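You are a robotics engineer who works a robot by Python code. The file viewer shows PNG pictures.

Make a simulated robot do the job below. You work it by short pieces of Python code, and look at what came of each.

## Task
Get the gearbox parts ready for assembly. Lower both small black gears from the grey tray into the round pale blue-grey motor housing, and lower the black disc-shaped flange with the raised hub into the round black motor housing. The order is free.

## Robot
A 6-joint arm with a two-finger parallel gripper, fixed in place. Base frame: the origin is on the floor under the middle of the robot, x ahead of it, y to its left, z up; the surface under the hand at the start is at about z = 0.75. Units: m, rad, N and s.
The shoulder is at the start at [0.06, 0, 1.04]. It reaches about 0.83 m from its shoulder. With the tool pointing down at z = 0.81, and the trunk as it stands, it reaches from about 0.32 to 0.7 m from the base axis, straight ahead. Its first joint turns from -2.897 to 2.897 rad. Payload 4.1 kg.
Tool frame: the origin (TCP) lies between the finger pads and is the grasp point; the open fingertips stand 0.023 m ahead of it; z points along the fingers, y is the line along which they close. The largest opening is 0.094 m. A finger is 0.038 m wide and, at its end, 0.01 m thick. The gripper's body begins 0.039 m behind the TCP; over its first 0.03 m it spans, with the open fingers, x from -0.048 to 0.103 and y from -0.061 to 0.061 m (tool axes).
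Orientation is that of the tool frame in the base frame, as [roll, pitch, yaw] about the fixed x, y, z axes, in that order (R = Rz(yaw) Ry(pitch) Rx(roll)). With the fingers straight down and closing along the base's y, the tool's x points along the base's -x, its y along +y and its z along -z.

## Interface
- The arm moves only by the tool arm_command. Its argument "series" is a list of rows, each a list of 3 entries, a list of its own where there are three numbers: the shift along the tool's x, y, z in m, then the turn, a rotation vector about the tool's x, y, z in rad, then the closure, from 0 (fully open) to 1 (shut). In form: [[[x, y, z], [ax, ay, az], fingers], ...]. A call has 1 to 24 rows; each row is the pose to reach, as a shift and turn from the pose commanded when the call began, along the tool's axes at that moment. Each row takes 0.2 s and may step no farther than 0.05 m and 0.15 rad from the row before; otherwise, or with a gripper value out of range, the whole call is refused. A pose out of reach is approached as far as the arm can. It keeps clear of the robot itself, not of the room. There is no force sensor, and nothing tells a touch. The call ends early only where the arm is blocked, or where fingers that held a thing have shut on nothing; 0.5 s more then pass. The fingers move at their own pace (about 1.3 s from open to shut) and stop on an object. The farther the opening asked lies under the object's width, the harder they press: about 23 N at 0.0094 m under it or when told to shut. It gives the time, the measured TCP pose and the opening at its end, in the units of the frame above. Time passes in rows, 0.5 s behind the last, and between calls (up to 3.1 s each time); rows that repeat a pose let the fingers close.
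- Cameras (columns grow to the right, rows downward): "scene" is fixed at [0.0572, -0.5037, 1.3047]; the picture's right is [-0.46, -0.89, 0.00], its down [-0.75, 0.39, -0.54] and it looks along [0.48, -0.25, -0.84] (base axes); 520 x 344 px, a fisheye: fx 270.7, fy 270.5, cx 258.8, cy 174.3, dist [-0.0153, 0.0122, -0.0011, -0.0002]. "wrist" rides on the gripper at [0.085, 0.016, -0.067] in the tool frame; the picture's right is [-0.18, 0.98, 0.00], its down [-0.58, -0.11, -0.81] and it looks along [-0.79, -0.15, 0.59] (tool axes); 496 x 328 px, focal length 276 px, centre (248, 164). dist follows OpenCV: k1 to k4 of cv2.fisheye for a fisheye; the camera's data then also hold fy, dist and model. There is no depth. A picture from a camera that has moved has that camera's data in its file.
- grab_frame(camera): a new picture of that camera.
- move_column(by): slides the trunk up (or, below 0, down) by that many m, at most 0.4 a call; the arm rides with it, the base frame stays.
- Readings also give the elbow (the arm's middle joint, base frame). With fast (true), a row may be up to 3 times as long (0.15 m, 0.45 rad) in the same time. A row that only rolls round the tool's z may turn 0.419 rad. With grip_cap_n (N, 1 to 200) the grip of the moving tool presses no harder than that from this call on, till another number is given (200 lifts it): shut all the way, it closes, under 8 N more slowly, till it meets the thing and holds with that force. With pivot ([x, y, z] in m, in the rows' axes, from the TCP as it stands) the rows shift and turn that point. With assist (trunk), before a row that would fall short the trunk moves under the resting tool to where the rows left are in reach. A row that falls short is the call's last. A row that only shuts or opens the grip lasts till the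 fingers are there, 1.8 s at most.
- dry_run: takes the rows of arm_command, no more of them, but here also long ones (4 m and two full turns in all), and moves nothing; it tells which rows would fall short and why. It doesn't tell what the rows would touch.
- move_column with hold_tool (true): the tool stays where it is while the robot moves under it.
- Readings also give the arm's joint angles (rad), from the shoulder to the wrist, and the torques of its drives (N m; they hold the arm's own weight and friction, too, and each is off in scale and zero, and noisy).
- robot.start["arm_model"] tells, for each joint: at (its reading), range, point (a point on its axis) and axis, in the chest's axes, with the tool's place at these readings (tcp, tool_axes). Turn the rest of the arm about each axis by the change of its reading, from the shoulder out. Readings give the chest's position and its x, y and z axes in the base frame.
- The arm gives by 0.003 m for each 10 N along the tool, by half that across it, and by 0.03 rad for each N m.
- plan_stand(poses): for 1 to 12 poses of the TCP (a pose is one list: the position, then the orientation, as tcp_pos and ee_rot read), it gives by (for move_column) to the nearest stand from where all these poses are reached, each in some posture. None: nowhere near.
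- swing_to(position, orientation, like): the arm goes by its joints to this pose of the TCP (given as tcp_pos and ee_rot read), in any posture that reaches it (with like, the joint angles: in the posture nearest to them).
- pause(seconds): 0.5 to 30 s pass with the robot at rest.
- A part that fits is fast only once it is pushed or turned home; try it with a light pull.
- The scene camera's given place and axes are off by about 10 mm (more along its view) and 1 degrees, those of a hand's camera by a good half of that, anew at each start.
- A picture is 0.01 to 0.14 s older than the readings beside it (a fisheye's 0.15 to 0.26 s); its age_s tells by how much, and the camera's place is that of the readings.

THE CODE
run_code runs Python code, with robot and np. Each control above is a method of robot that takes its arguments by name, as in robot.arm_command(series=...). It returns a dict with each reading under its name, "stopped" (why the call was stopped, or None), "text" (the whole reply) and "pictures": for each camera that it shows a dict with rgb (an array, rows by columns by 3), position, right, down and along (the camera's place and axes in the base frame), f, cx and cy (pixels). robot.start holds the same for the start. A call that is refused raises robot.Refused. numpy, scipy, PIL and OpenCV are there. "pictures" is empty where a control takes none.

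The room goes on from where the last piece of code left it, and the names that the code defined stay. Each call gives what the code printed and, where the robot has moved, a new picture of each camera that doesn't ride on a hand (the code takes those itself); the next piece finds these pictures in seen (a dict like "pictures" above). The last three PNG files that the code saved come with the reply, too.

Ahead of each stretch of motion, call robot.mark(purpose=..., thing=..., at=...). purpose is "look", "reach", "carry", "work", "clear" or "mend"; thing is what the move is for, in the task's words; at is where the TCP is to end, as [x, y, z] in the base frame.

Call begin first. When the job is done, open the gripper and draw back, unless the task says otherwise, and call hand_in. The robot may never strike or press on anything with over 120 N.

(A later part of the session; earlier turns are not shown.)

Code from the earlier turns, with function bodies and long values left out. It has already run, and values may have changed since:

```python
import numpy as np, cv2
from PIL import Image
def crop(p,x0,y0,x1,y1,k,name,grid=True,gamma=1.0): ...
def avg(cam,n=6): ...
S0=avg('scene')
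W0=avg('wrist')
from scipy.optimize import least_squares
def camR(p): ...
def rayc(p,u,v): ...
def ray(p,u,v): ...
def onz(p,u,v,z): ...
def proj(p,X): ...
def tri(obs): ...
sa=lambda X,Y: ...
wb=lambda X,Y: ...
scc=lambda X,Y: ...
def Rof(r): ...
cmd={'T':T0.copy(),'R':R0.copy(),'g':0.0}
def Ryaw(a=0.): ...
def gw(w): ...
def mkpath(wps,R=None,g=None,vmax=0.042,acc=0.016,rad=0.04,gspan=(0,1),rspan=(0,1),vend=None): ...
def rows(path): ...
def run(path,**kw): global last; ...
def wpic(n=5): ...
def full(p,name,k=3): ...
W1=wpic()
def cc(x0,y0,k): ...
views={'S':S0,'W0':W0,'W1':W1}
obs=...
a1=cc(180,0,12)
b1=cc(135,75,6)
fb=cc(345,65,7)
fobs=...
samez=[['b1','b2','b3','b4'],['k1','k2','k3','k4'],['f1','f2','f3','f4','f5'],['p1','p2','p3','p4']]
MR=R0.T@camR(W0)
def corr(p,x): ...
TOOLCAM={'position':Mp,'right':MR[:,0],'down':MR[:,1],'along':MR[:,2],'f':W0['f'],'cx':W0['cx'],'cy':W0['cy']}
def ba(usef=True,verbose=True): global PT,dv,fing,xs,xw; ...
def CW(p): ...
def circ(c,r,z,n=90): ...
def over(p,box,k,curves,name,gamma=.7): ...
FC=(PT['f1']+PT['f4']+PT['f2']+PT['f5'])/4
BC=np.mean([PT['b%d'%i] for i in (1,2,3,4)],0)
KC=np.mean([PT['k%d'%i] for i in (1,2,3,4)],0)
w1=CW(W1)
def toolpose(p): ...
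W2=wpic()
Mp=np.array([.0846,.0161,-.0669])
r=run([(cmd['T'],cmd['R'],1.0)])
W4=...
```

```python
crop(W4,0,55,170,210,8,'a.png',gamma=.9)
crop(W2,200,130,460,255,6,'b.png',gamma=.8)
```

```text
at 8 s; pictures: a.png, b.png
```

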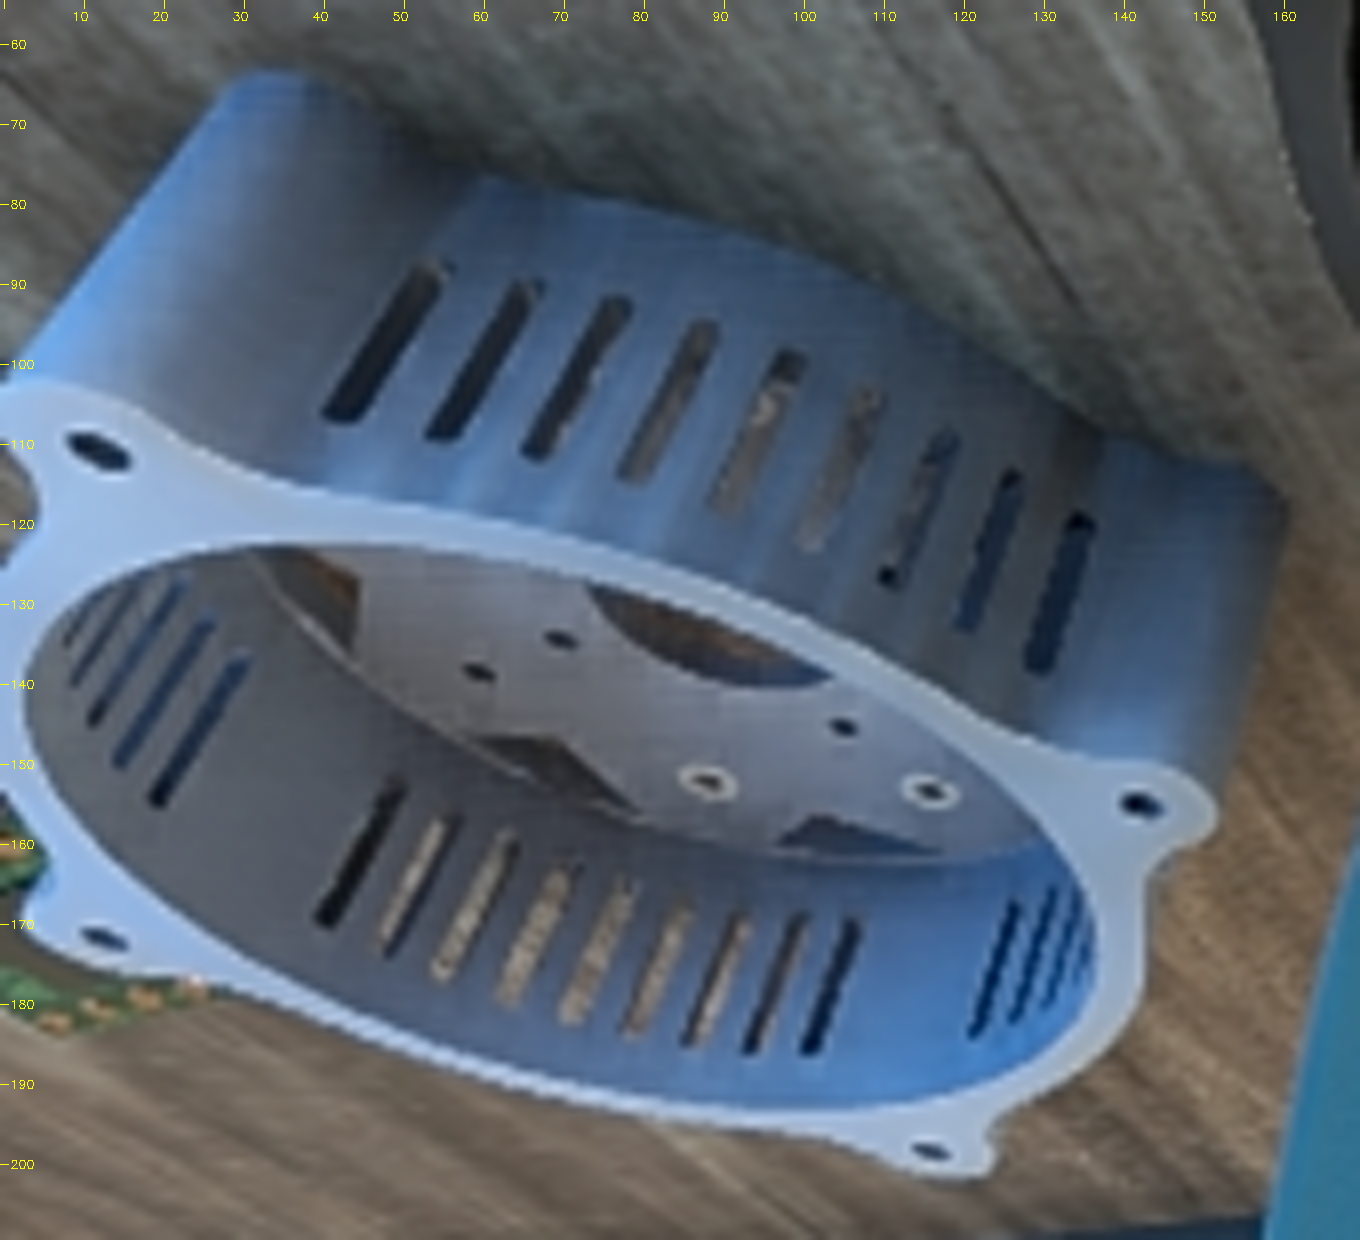

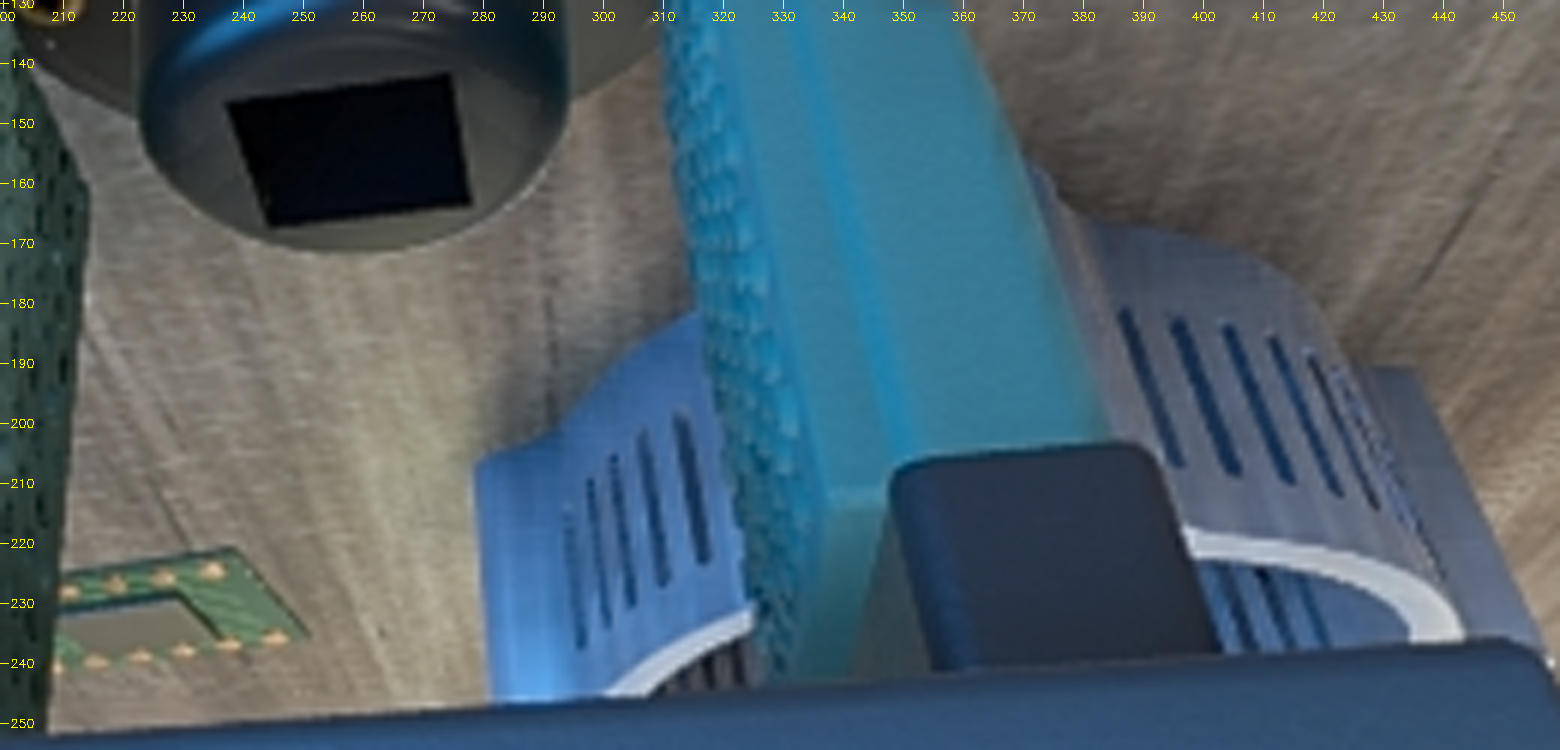

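```python
views.update(W2=W2,W4=W4)
a4=cc(0,55,8);c4=cc(130,0,6);b2=cc(160,70,8);d2=cc(200,130,6)
def isect(p):
    p=np.array([[*q,1] for q in p]);h=np.cross(np.cross(p[0],p[2]),np.cross(p[1],p[3]));return tuple(h[:2]/h[2])
new={'W4':{'b3':a4(99,451),'b2':a4(104,939),'b1':a4(931,1151),'b4':a4(1140,804),'k2':c4(116,193),'k4':c4(1208,693),'u1':a4(560,638),'u2':a4(479,671),'u3':a4(708,781),'u4':a4(843,726),'u5':a4(931,791),'v1':c4(555,187),'v2':c4(829,89),'v3':c4(427,153),'v4':c4(1044,143)},
'W0':{'u1':wb(610,592),'u2':wb(571,607),'u3':wb(639,662),'u4':wb(705,635),'u5':wb(727,667),'u6':wb(790,622),'u7':wb(749,563),'v1':wb(1141,273),'v2':wb(1260,233),'v3':wb(1091,261),'v4':wb(1351,256)},
'W1':{'u3':b1(950,440),'u4':b1(1052,410),'u5':b1(1069,446),'u6':b1(1178,395),'u7':b1(1155,327)},
'W2':{'f1':b2(381,481),'f2':b2(484,169),'f3':b2(954,99),'fh':isect([b2(622,618),b2(919,577),b2(950,752),b2(680,783)]),'p2':d2(211,571),'p3':d2(275,638)}}
for v,d in new.items():
    for k,uv in d.items(): obs.append((k,v,uv,.4))
samez+=[['u%d'%i for i in range(1,8)],['v%d'%i for i in range(1,5)]]
fobs+=[('W2',-1,'n',b2(238,318)),('W2',-1,'f',b2(441,728)),('W2',1,'n',b2(1211,175)),('W4',-1,'n',c4(474,642)),('W4',1,'n',c4(957,570))]
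import inspect
def ba(usef=True,verbose=True):
    global xw,xs,PT,fing,VC
    names=sorted({o[0] for o in obs})
    X0=np.array([PT[n] if n in PT else tri([(corr(views[o[1]],xs if o[1]=='S' else xw),o[2]) for o in obs if o[0]==n])[0] for n in names])
    wv=[v for v in views if v!='S']
    def res(x,det=False):
        xw,xs,fg=x[:7],x[7:14],x[14:18];d=x[18:18+6*len(wv)].reshape(-1,6);X=dict(zip(names,x[18+6*len(wv):].reshape(-1,3)))
        V={'S':corr(S0,xs)}
        for i,v in enumerate(wv):V[v]=corr(views[v],xw+np.r_[d[i],0])
        r=[(proj(V[v],X[n])[0]-uv)/sg for n,v,uv,sg in obs]
        tc=corr(TOOLCAM,xw)
        rf=[(proj(tc,np.array([fg[0]*(-1 if w=='f' else 1),sd*(views[v]['w']/2+fg[1]),fg[3] if w=='b' else fg[2]]))[0]-uv)/(1.2 if w=='f' else .7) for v,sd,w,uv in fobs]
        if det: return r,rf,V,d
        if usef:r+=rf
        r+=[xw/np.r_[[.008]*3,[.004]*3,.004],xs/np.r_[[.014]*3,.008,.008,.014,.004],(fg-[.018,0.0003,.023,-.023])/[.002,.0007,.0007,.004],(d/np.r_[[.002]*3,[.0006]*3]).ravel()]
        for g in samez:
            z=np.array([X[n][2] for n in g]);r.append((z-z.mean())/.0002)
        return np.concatenate(r)
    x0=np.r_[xw,xs,fing,np.zeros(6*len(wv)),X0.ravel()]
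    o=least_squares(res,x0,x_scale=1e-3,loss='soft_l1',f_scale=2,max_nfev=25)
    sd=np.sqrt(np.diag(np.linalg.inv(o.jac.T@o.jac)))
    xw,xs,fing=o.x[:7],o.x[7:14],o.x[14:18];k=18+6*len(wv)
    PT=dict(zip(names,o.x[k:].reshape(-1,3)))
    print('cost',o.cost,'n',len(o.fun)-len(o.x));print('xw',xw,sd[:7]);print('xs',xs);print('fing',fing)
    if verbose:
        for n,e in zip(names,sd[k:].reshape(-1,3)):print(n,PT[n],e)
    r,rf,VC,d=res(o.x,True);print(d)
    print([(a[0],a[1],b.round(1)) for a,b in zip(obs,r) if np.abs(b).max()>2]);print([b.round(1).tolist() for b in rf])
ba()
FC=(PT['f1']+PT['f4']+PT['f2']+PT['f5'])/4
BC=np.mean([PT['b%d'%i] for i in (1,2,3,4)],0);KC=np.mean([PT['k%d'%i] for i in (1,2,3,4)],0)
print(FC,BC,KC)
tc=corr(TOOLCAM,xw)
h=isect([c4(633,895),c4(855,868),c4(877,996),c4(675,1019)])
print('hub in tool',onz(tc,*h,.7913-PT['fh'][2]-.0005))
over(VC['W2'],(170,20,345,180),7,[circ(FC,.034,.746),circ(FC,.034,.748),circ(FC,.034,.750),circ(FC,.034,.756)],'a.png')
```

```text
cost 21.280981665296835 n 153
xw [ 0.0009  0.0006  0.0035 -0.0038 -0.0067 -0.0002  0.0005] [0.0025 0.0026 0.0017 0.0003 0.0007 0.0009 0.003 ]
xs [-0.0018  0.0088  0.003   0.0016 -0.004   0.0124  0.0004]
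fing [ 0.0176  0.0006  0.023  -0.028 ]
b1 [ 0.2519 -0.5221  0.7851] [0.0012 0.0007 0.0011]
b2 [ 0.1984 -0.5752  0.7851] [0.0011 0.0007 0.0011]
b3 [ 0.1452 -0.5216  0.7851] [0.0009 0.0006 0.0011]
b4 [ 0.1985 -0.4684  0.7851] [0.0011 0.0006 0.0011]
bc [ 0.1985 -0.5218  0.7516] [0.0032 0.0018 0.0057]
f1 [ 0.0806 -0.6039  0.7643] [0.0011 0.0006 0.0013]
f2 [ 0.0602 -0.592   0.7642] [0.001  0.0006 0.0013]
f3 [ 0.0604 -0.5687  0.7643] [0.0009 0.0005 0.0013]
f4 [ 0.0808 -0.557   0.7643] [0.001  0.0005 0.0013]
f5 [ 0.1012 -0.5687  0.7643] [0.0011 0.0006 0.0013]
fh [ 0.081  -0.5805  0.7827] [0.0011 0.0005 0.0013]
g1 [ 0.3813 -0.4615  0.7669] [0.006  0.0019 0.0067]
g2 [ 0.382  -0.5411  0.7682] [0.0024 0.0011 0.0019]
k1 [ 0.1917 -0.4143  0.7855] [0.0011 0.0007 0.0011]
k2 [ 0.1166 -0.4212  0.7855] [0.0009 0.0005 0.0011]
k3 [ 0.1092 -0.3462  0.7855] [0.0015 0.0013 0.0012]
k4 [ 0.1843 -0.3392  0.7856] [0.0012 0.0007 0.0011]
kc [ 0.1504 -0.3805  0.7513] [0.0029 0.0015 0.0057]
p1 [ 0.225  -0.6633  0.7494] [0.0014 0.001  0.0014]
p2 [ 0.2196 -0.6233  0.7494] [0.0014 0.0008 0.0014]
p3 [ 0.2484 -0.6193  0.7493] [0.0015 0.0009 0.0014]
p4 [ 0.2541 -0.6594  0.7493] [0.0016 0.0011 0.0014]
u1 [ 0.1992 -0.5407  0.7521] [0.0011 0.0008 0.0012]
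u2 [ 0.2019 -0.5524  0.7521] [0.0012 0.0009 0.0012]
u3 [ 0.2228 -0.5409  0.7521] [0.0012 0.0008 0.0012]
u4 [ 0.2174 -0.5209  0.7521] [0.0012 0.0007 0.0012]
u5 [ 0.2292 -0.5179  0.7521] [0.0012 0.0007 0.0012]
u6 [ 0.2175 -0.4974  0.7521] [0.0012 0.0008 0.0012]
u7 [ 0.1974 -0.5026  0.7521] [0.0012 0.0007 0.0012]
v1 [ 0.1394 -0.3956  0.7521] [0.0016 0.0007 0.0028]
v2 [ 0.1354 -0.369   0.7521] [0.0016 0.0006 0.0028]
v3 [ 0.1341 -0.4063  0.7522] [0.0015 0.0008 0.0028]
v4 [ 0.1441 -0.35    0.7521] [0.0017 0.0007 0.0028]
[[ 0.0002  0.0001 -0.0012  0.     -0.0002  0.    ]
 [-0.0003  0.0008  0.0012  0.0003  0.0005  0.0004]
 [ 0.0005 -0.0015  0.0004 -0.0005 -0.0004 -0.0002]
 [-0.0007  0.0006 -0.0001  0.0002  0.0002 -0.0003]]
[]
[[-0.3, -0.2], [-0.7, -0.0], [0.2, 0.9], [0.1, -0.4], [1.1, 0.8], [-1.0, 1.1], [-0.1, 0.1], [-0.7, -0.6], [0.4, -0.5], [0.7, 1.1], [0.1, -1.8], [0.5, 0.2], [-0.5, -0.1], [-0.3, -0.3], [0.6, 0.0], [0.1, -0.1]]
[ 0.0807 -0.5804  0.7643] [ 0.1985 -0.5218  0.7851] [ 0.1505 -0.3802  0.7855]
hub in tool [-0.0002 -0.      0.0081]
at 8 s; pictures: a.png
```

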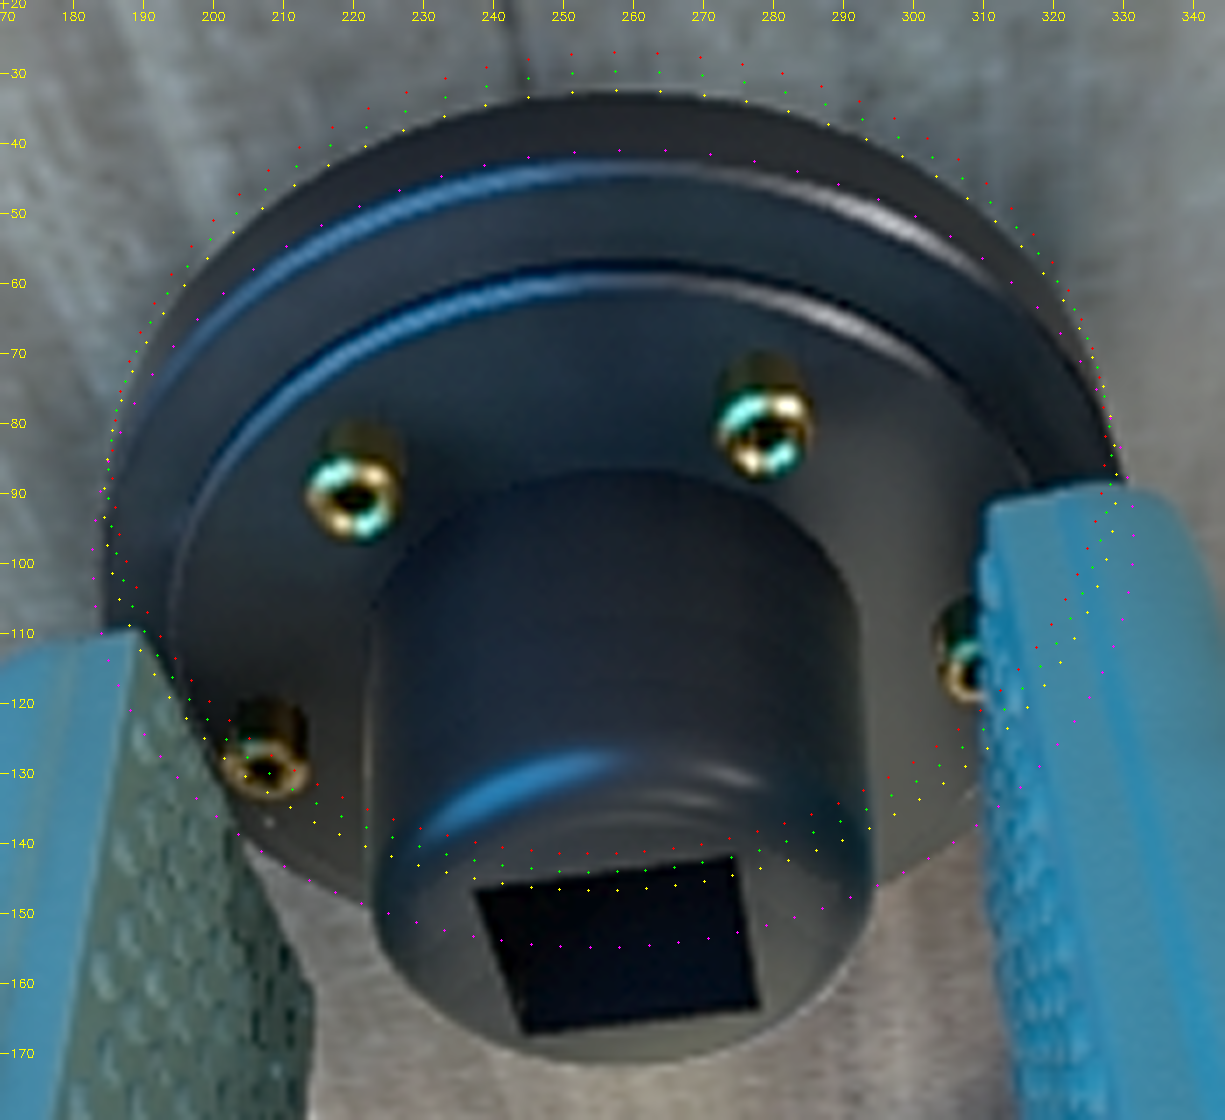

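```python
robot.mark(purpose='carry',thing='black disc-shaped flange',at=[0.1503,-0.3804,0.795])
run(mkpath([[0.1503,-0.3806,0.7957]],acc=.012,vend=.006))
W5=wpic();print(toolpose(W5));full(W5,'a.png')
```

```text
5 rows; cmd [ 0.1503 -0.3806  0.7957] stopped None
time: 8.8
tcp_pos: [0.1508, -0.3801, 0.7951]
ee_rot: [3.139, 0.005, 3.14]
width: 0.0309
joint angles: [1.339, 0.66, 0.0, 2.059, 0.01, 0.424, -1.347]
joint torques: [-0.45, -12.5, 0.25, -3.91, -0.05, -0.05, -0.03]
elbow: [0.1096, -0.2118, 1.2658]
joints allow a turn about the tool's z of: [4.363, -1.571]
trunk travel left (down, up): [-0.47, 0.12]
chest position: [0.0003, 0.0003, 1.0405]
chest axes: [[1.0, 0.0, 0.0001], [0.0, 1.0, -0.0001], [-0.0001, 0.0001, 1.0]]
(array([ 0.1497, -0.3803,  0.7967]), array([[-1.    ,  0.0006,  0.0028],
       [ 0.0006,  1.    , -0.0009],
       [-0.0028, -0.0009, -1.    ]]))
at 9 s; pictures: scene, a.png
```

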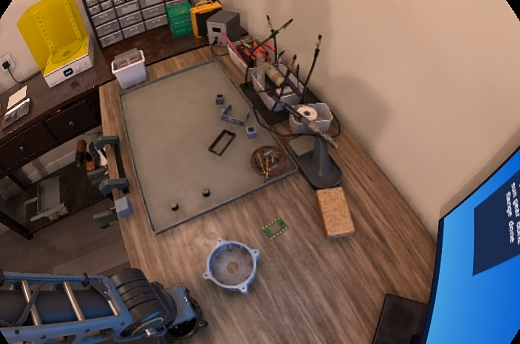

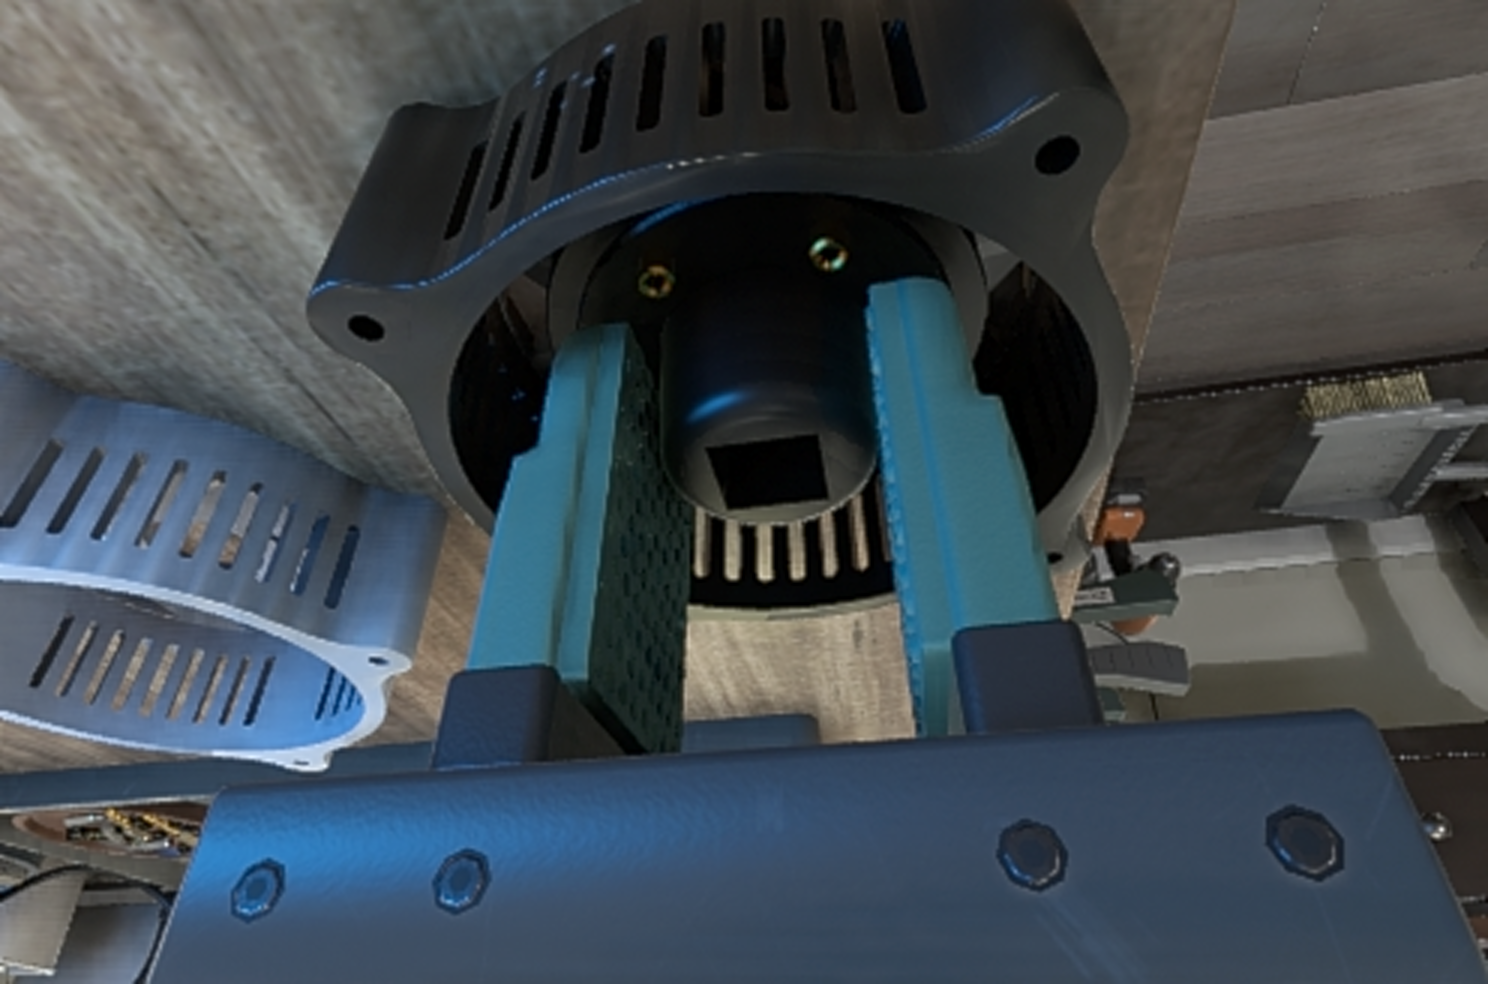

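```python
robot.mark(purpose='clear',thing='black disc-shaped flange',at=[0.1503,-0.3806,0.7957])
run([(cmd['T'],cmd['R'],gw(0.041))])
W6=wpic()
if last['width']>0.037:
    robot.mark(purpose='reach',thing='first small black gear',at=[0.390,-0.4615,0.815])
    run(mkpath([[0.1503,-0.3806,0.862],[0.36,-0.452,0.85],[0.390,-0.4615,0.815]],rad=.04,acc=.013,vmax=.042))
    W7=wpic();print(toolpose(W7));full(W7,'a.png')
    S1=avg('scene');crop(S1,135,225,315,344,8,'b.png',gamma=0.7)
for uv in [fb(211,121),fb(430,150),fb(555,370),fb(632,392),fb(955,908)]:
    d=ray(tc,*uv);print(tc['position']+d*(0.018-tc['position'][0])/d[0])
```

```text
1 rows; cmd [ 0.1503 -0.3806  0.7957] stopped None
time: 9.7
tcp_pos: [0.1507, -0.3802, 0.7946]
ee_rot: [3.138, 0.005, 3.14]
width: 0.0412
joint angles: [1.34, 0.66, 0.0, 2.059, 0.01, 0.424, -1.347]
joint torques: [-0.57, -14.53, 0.19, -3.75, -0.03, 0.01, -0.06]
elbow: [0.1096, -0.2118, 1.2658]
joints allow a turn about the tool's z of: [4.363, -1.571]
trunk travel left (down, up): [-0.47, 0.12]
chest position: [0.0004, 0.0003, 1.0404]
chest axes: [[1.0, 0.0, 0.0], [0.0, 1.0, 0.0], [0.0, 0.0, 1.0]]
11 rows; cmd [ 0.39   -0.4615  0.815 ] stopped None
time: 12.4
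tcp_pos: [0.3892, -0.4609, 0.8142]
ee_rot: [3.138, 0.005, 3.14]
width: 0.0412
joint angles: [0.951, 1.007, 0.0, 1.25, 0.005, 0.887, -0.953]
joint torques: [-0.39, -20.05, 0.28, -6.21, 0.03, -0.15, -0.11]
elbow: [0.226, -0.2301, 1.1784]
joints allow a turn about the tool's z of: [3.84, -1.92]
trunk travel left (down, up): [-0.47, 0.12]
chest position: [0.0003, 0.0003, 1.0404]
chest axes: [[1.0, 0.0, 0.0001], [0.0, 1.0, 0.0], [-0.0001, 0.0, 1.0]]
(array([ 0.3888, -0.4602,  0.8152]), array([[-1.    ,  0.0018,  0.0019],
       [ 0.0018,  1.    ,  0.001 ],
       [-0.0019,  0.001 , -1.    ]]))
[0.018  0.0473 0.0224]
[0.018  0.0566 0.0177]
[0.018  0.0569 0.002 ]
[0.018  0.0594 0.0001]
[ 0.018   0.0603 -0.0265]
at 12 s; pictures: scene, a.png, b.png
```

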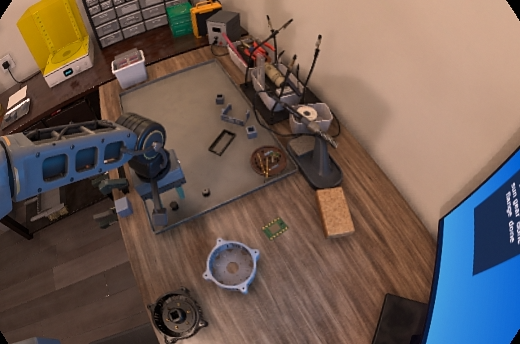

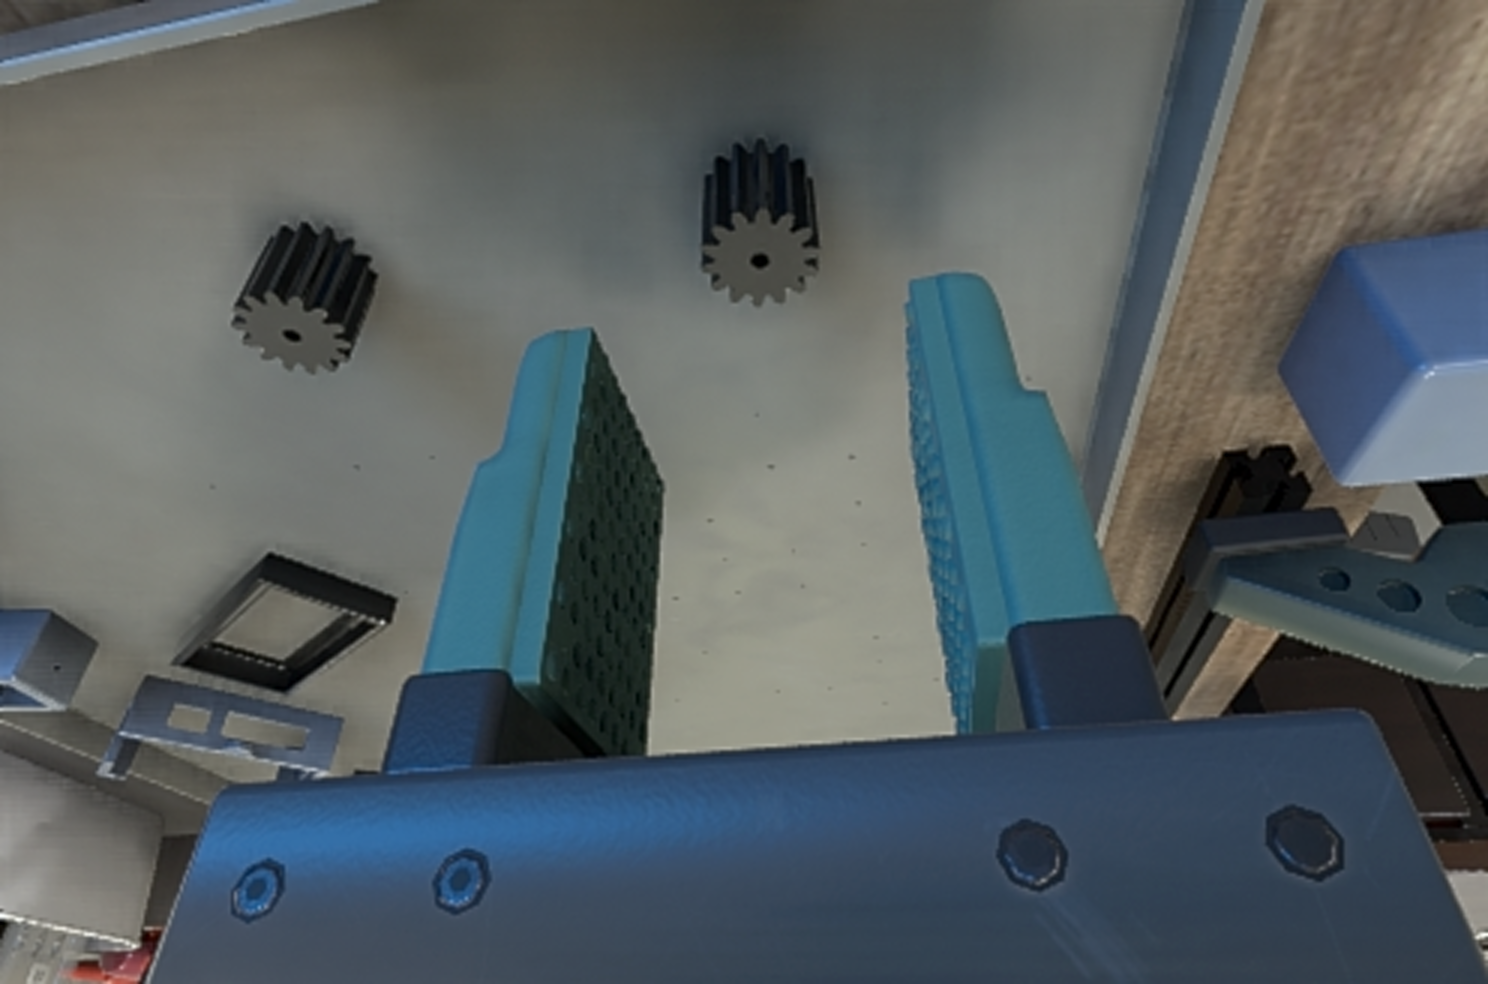

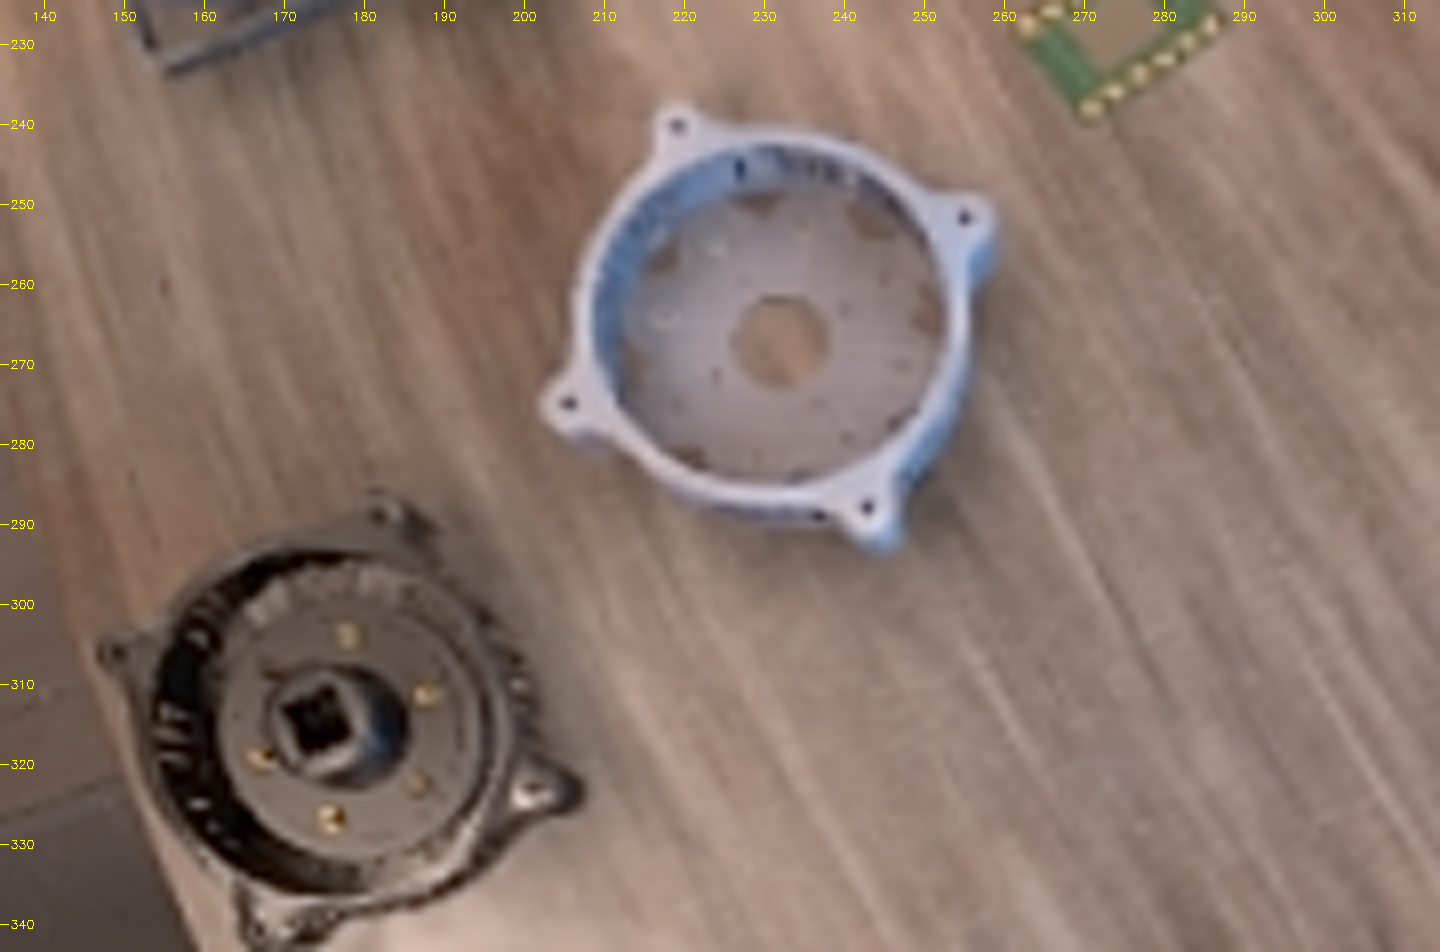

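```python
f3=cc(0,0,3)
views.update(W5=W5,W7=W7)
obs+=[('g1','W7',f3(760,261),.4),('g2','W7',f3(291.5,335),.4),('k2','W5',f3(366,328),.5),('k3','W5',f3(1057,155),.5),('b4','W5',f3(379,660),.5),('b1','W5',f3(302,763),.5)]
samez.append(['g1','g2'])
fobs+=[('W7',-1,'n',f3(592,327)),('W7',-1,'f',f3(665,485)),('W7',1,'n',f3(910,280))]
ba(verbose=False)
G1,G2=PT['g1'],PT['g2'];BC=np.mean([PT['b%d'%i] for i in (1,2,3,4)],0)
print(G1,G2,BC,PT['u1'],PT['p1'])
over(VC['W7'],(220,35,290,110),12,[circ(G1,.0095,G1[2],40),circ(G1,.0095,.751,40)],'a.png')
over(VC['W7'],(65,60,135,135),12,[circ(G2,.0095,G2[2],40),circ(G2,.0095,.751,40)],'b.png')
print('cube',onz(VC['W7'],*f3(1340,250),.749),onz(VC['W7'],*f3(1282,370),.749),onz(VC['W7'],*f3(1424,368),.78))
```

```text
cost 26.6134585506374 n 173
xw [-0.0007  0.0007  0.0039 -0.0039 -0.007  -0.     -0.0009] [0.0021 0.0023 0.0015 0.0003 0.0006 0.0008 0.0029]
xs [-0.0002  0.0081  0.0033  0.0021 -0.0035  0.0117  0.0003]
fing [ 0.0177  0.0006  0.023  -0.0279]
[[ 0.0001  0.0001 -0.0015 -0.     -0.0003 -0.    ]
 [-0.0009  0.0007  0.0012  0.0002  0.0006  0.0003]
 [-0.     -0.0016  0.0004 -0.0005 -0.0002 -0.0002]
 [-0.001   0.0011 -0.0008 -0.      0.0005 -0.0006]
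 [ 0.0008 -0.0003  0.0012  0.0003 -0.0002  0.0005]
 [ 0.0006  0.0001  0.0002  0.     -0.0004  0.0001]]
[]
[[-0.3, -0.1], [-0.5, 0.2], [0.4, 0.9], [0.2, -0.4], [1.1, 1.1], [-0.9, 1.1], [-0.1, 0.2], [-0.6, -0.4], [0.4, -0.4], [0.6, 1.3], [0.1, -1.8], [0.5, 0.3], [-0.3, 0.1], [-0.3, -0.2], [0.7, 0.1], [0.1, -0.0], [-0.1, -0.1], [-0.9, -1.0], [-0.4, -0.6]]
[ 0.3815 -0.4597  0.7699] [ 0.3812 -0.5412  0.77  ] [ 0.1984 -0.5219  0.7858] [ 0.199  -0.5407  0.7529] [ 0.225  -0.6634  0.7501]
cube [ 0.4163 -0.3553  0.749 ] [ 0.4485 -0.3556  0.749 ] [ 0.4161 -0.355   0.78  ]
at 12 s; pictures: a.png, b.png
```

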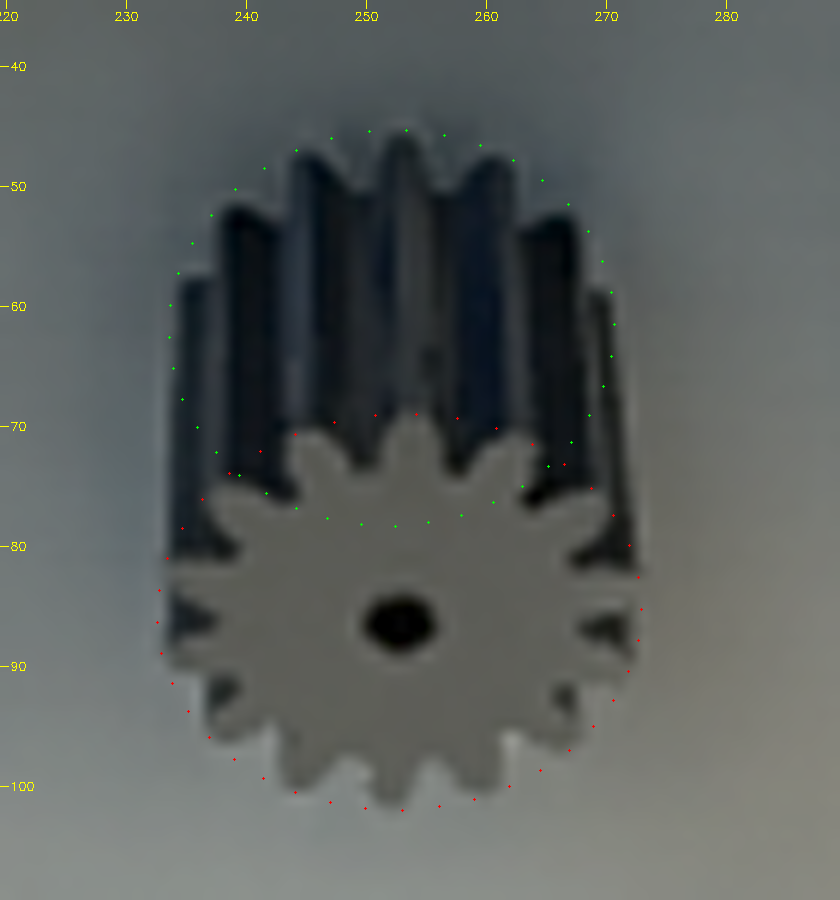

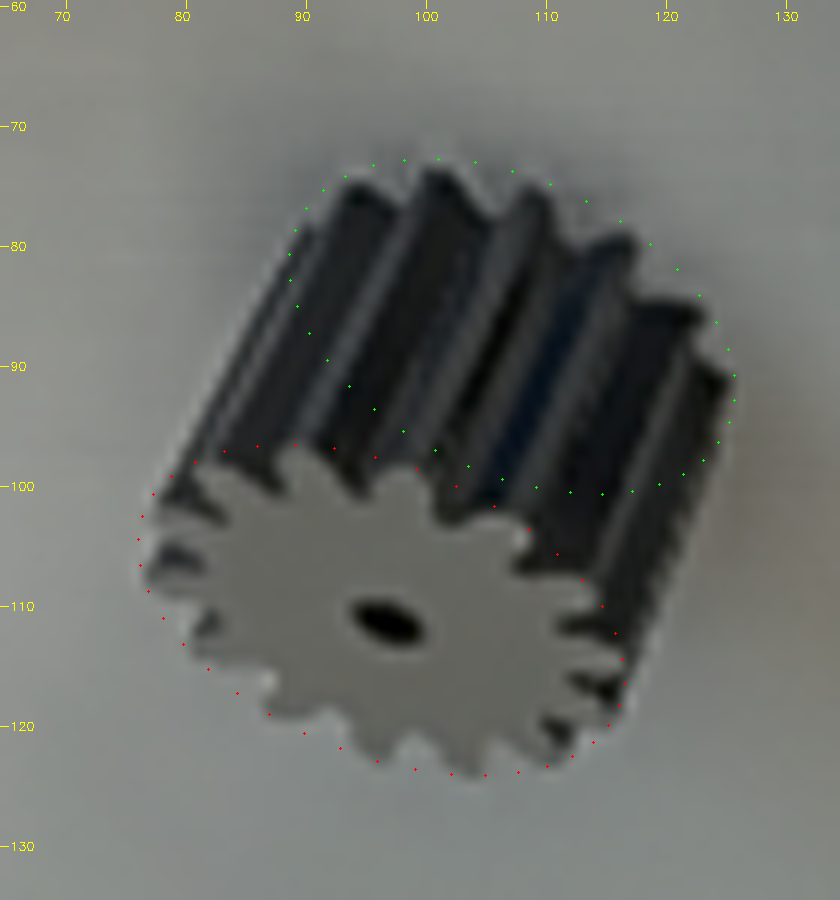

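```python
tc=corr(TOOLCAM,xw)
robot.mark(purpose='reach',thing='first small black gear',at=[0.3925,-0.4597,0.779])
p=mkpath([[0.393,-0.4603,0.7795]],g=gw(0.034),acc=.012,vend=.007)
run(p+[(p[-1][0],p[-1][1],1.0)])
W8=wpic();print(toolpose(W8));full(W8,'a.png')
over(CW(W8),(200,80,310,180),9,[circ(G1,.0094,G1[2],40),circ(G1,.0094,.7513,40)],'b.png')
```

```text
5 rows; cmd [ 0.393  -0.4603  0.7795] stopped None
time: 14.0
tcp_pos: [0.392, -0.4595, 0.7777]
ee_rot: [-3.138, -0.001, 3.14]
width: 0.0169
joint angles: [0.942, 1.084, 0.0, 1.223, -0.005, 0.833, -0.939]
joint torques: [-0.73, -19.72, 0.35, -6.17, -0.04, -0.05, -0.04]
elbow: [0.2307, -0.2403, 1.1529]
joints allow a turn about the tool's z of: [3.84, -1.92]
trunk travel left (down, up): [-0.47, 0.12]
chest position: [0.0004, 0.0002, 1.0404]
chest axes: [[1.0, 0.0, 0.0], [0.0, 1.0, 0.0001], [0.0, -0.0001, 1.0]]
(array([ 0.392 , -0.459 ,  0.7788]), array([[-1.    ,  0.0018, -0.0012],
       [ 0.0018,  1.    , -0.004 ],
       [ 0.0012, -0.004 , -1.    ]]))
at 14 s; pictures: scene, a.png, b.png
```

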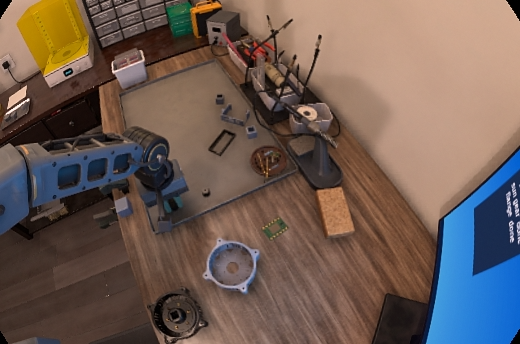

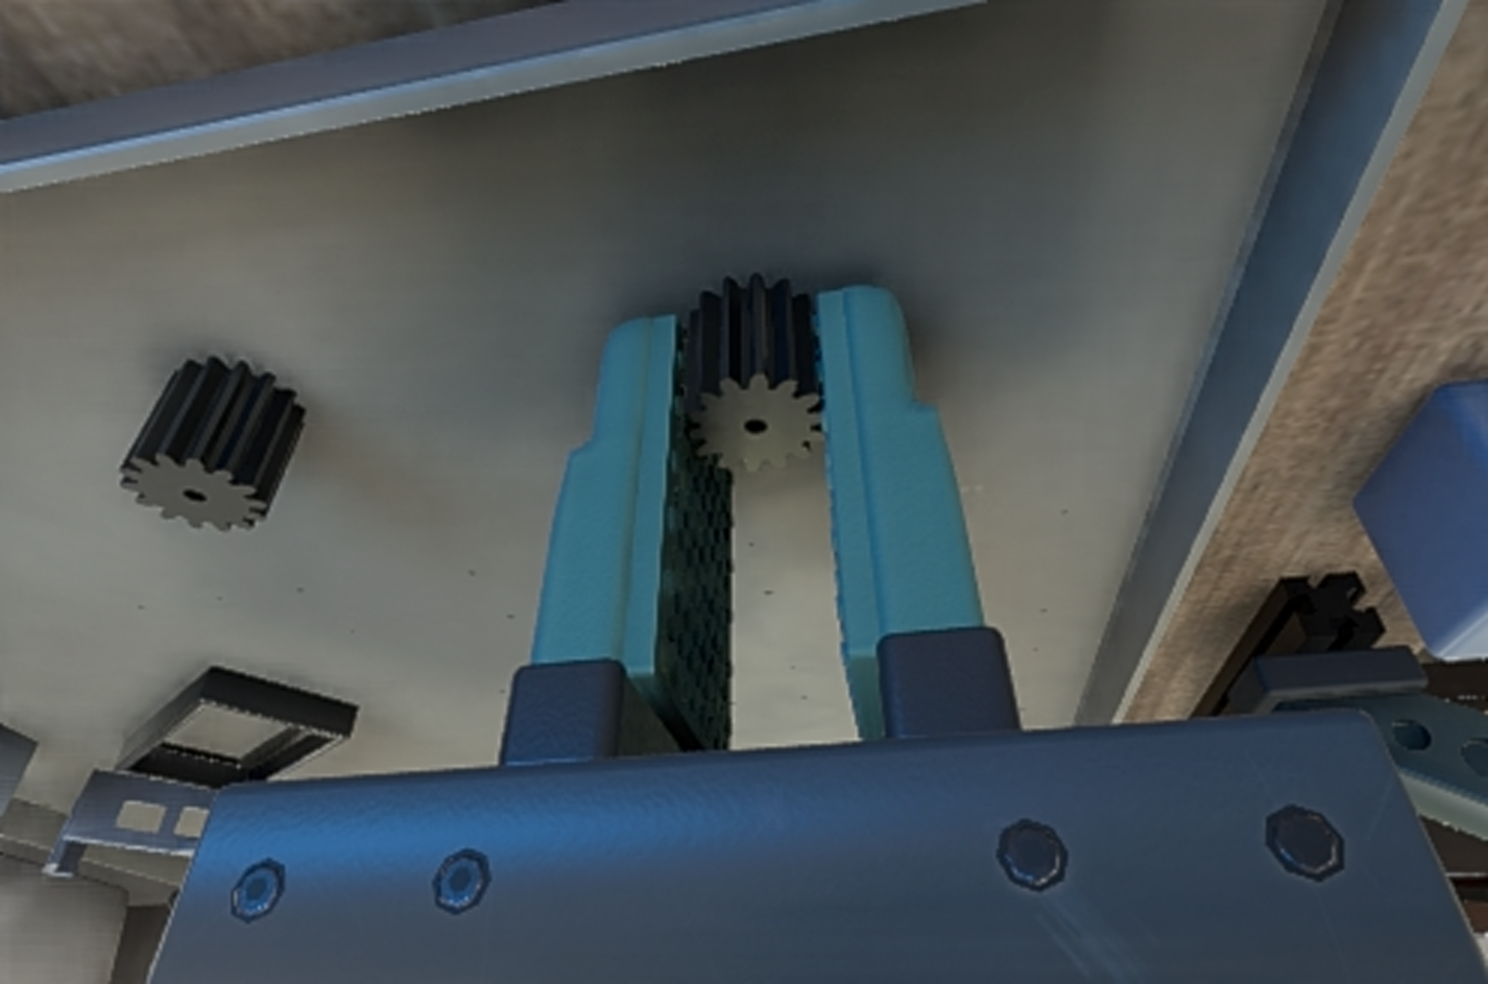

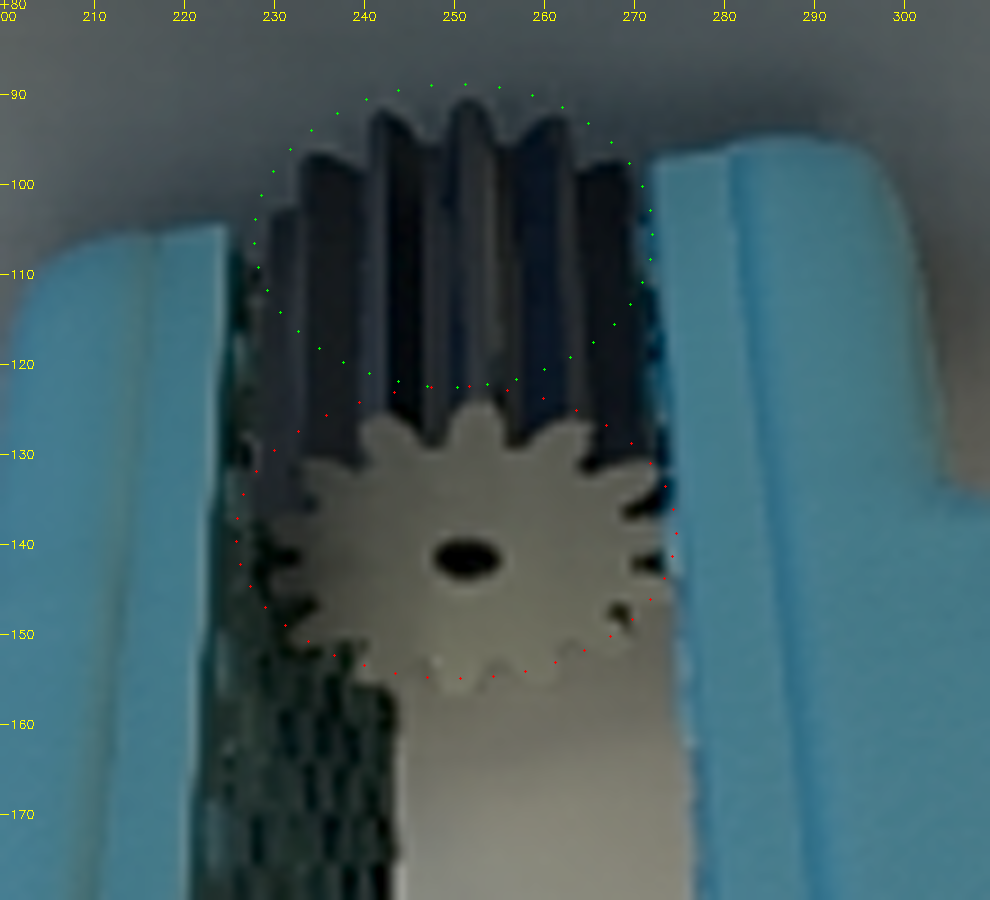

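```python
print('gear in tool',onz(tc,*cc(200,80,9)(467,559),.7783-.77))
robot.mark(purpose='carry',thing='first small black gear',at=[0.187,-0.522,0.823])
run(mkpath([[0.393,-0.4603,0.852],[0.1872,-0.5222,0.852],[0.1872,-0.5222,0.824]],rad=.04,acc=.012,vmax=.04))
W9=wpic();print(toolpose(W9));full(W9,'a.png')
over(CW(W9),(130,0,380,200),6,[circ(BC,.0425,BC[2]),np.array([PT['b%d'%i] for i in range(1,5)]+[PT['u%d'%i] for i in range(1,8)]),circ(BC,.012,.753,40)],'b.png',gamma=.9)
```

```text
gear in tool [ 0.01   -0.0003  0.0083]
11 rows; cmd [ 0.1872 -0.5222  0.824 ] stopped None
time: 16.7
tcp_pos: [0.1865, -0.5231, 0.8231]
ee_rot: [-3.14, 0.001, -3.141]
width: 0.0169
joint angles: [1.332, 0.902, 0.0, 1.426, -0.002, 0.812, -1.332]
joint torques: [-1.03, -18.84, 0.02, -6.22, -0.02, -0.05, -0.02]
elbow: [0.1222, -0.2579, 1.2058]
joints allow a turn about the tool's z of: [4.363, -1.571]
trunk travel left (down, up): [-0.47, 0.12]
chest position: [0.0003, 0.0002, 1.0404]
chest axes: [[1.0, 0.0, 0.0001], [0.0, 1.0, 0.0001], [-0.0001, -0.0001, 1.0]]
(array([ 0.1865, -0.5219,  0.8234]), array([[-1.    , -0.0004, -0.0039],
       [-0.0004,  1.    , -0.0037],
       [ 0.0039, -0.0037, -1.    ]]))
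at 17 s; pictures: scene, a.png, b.png
```

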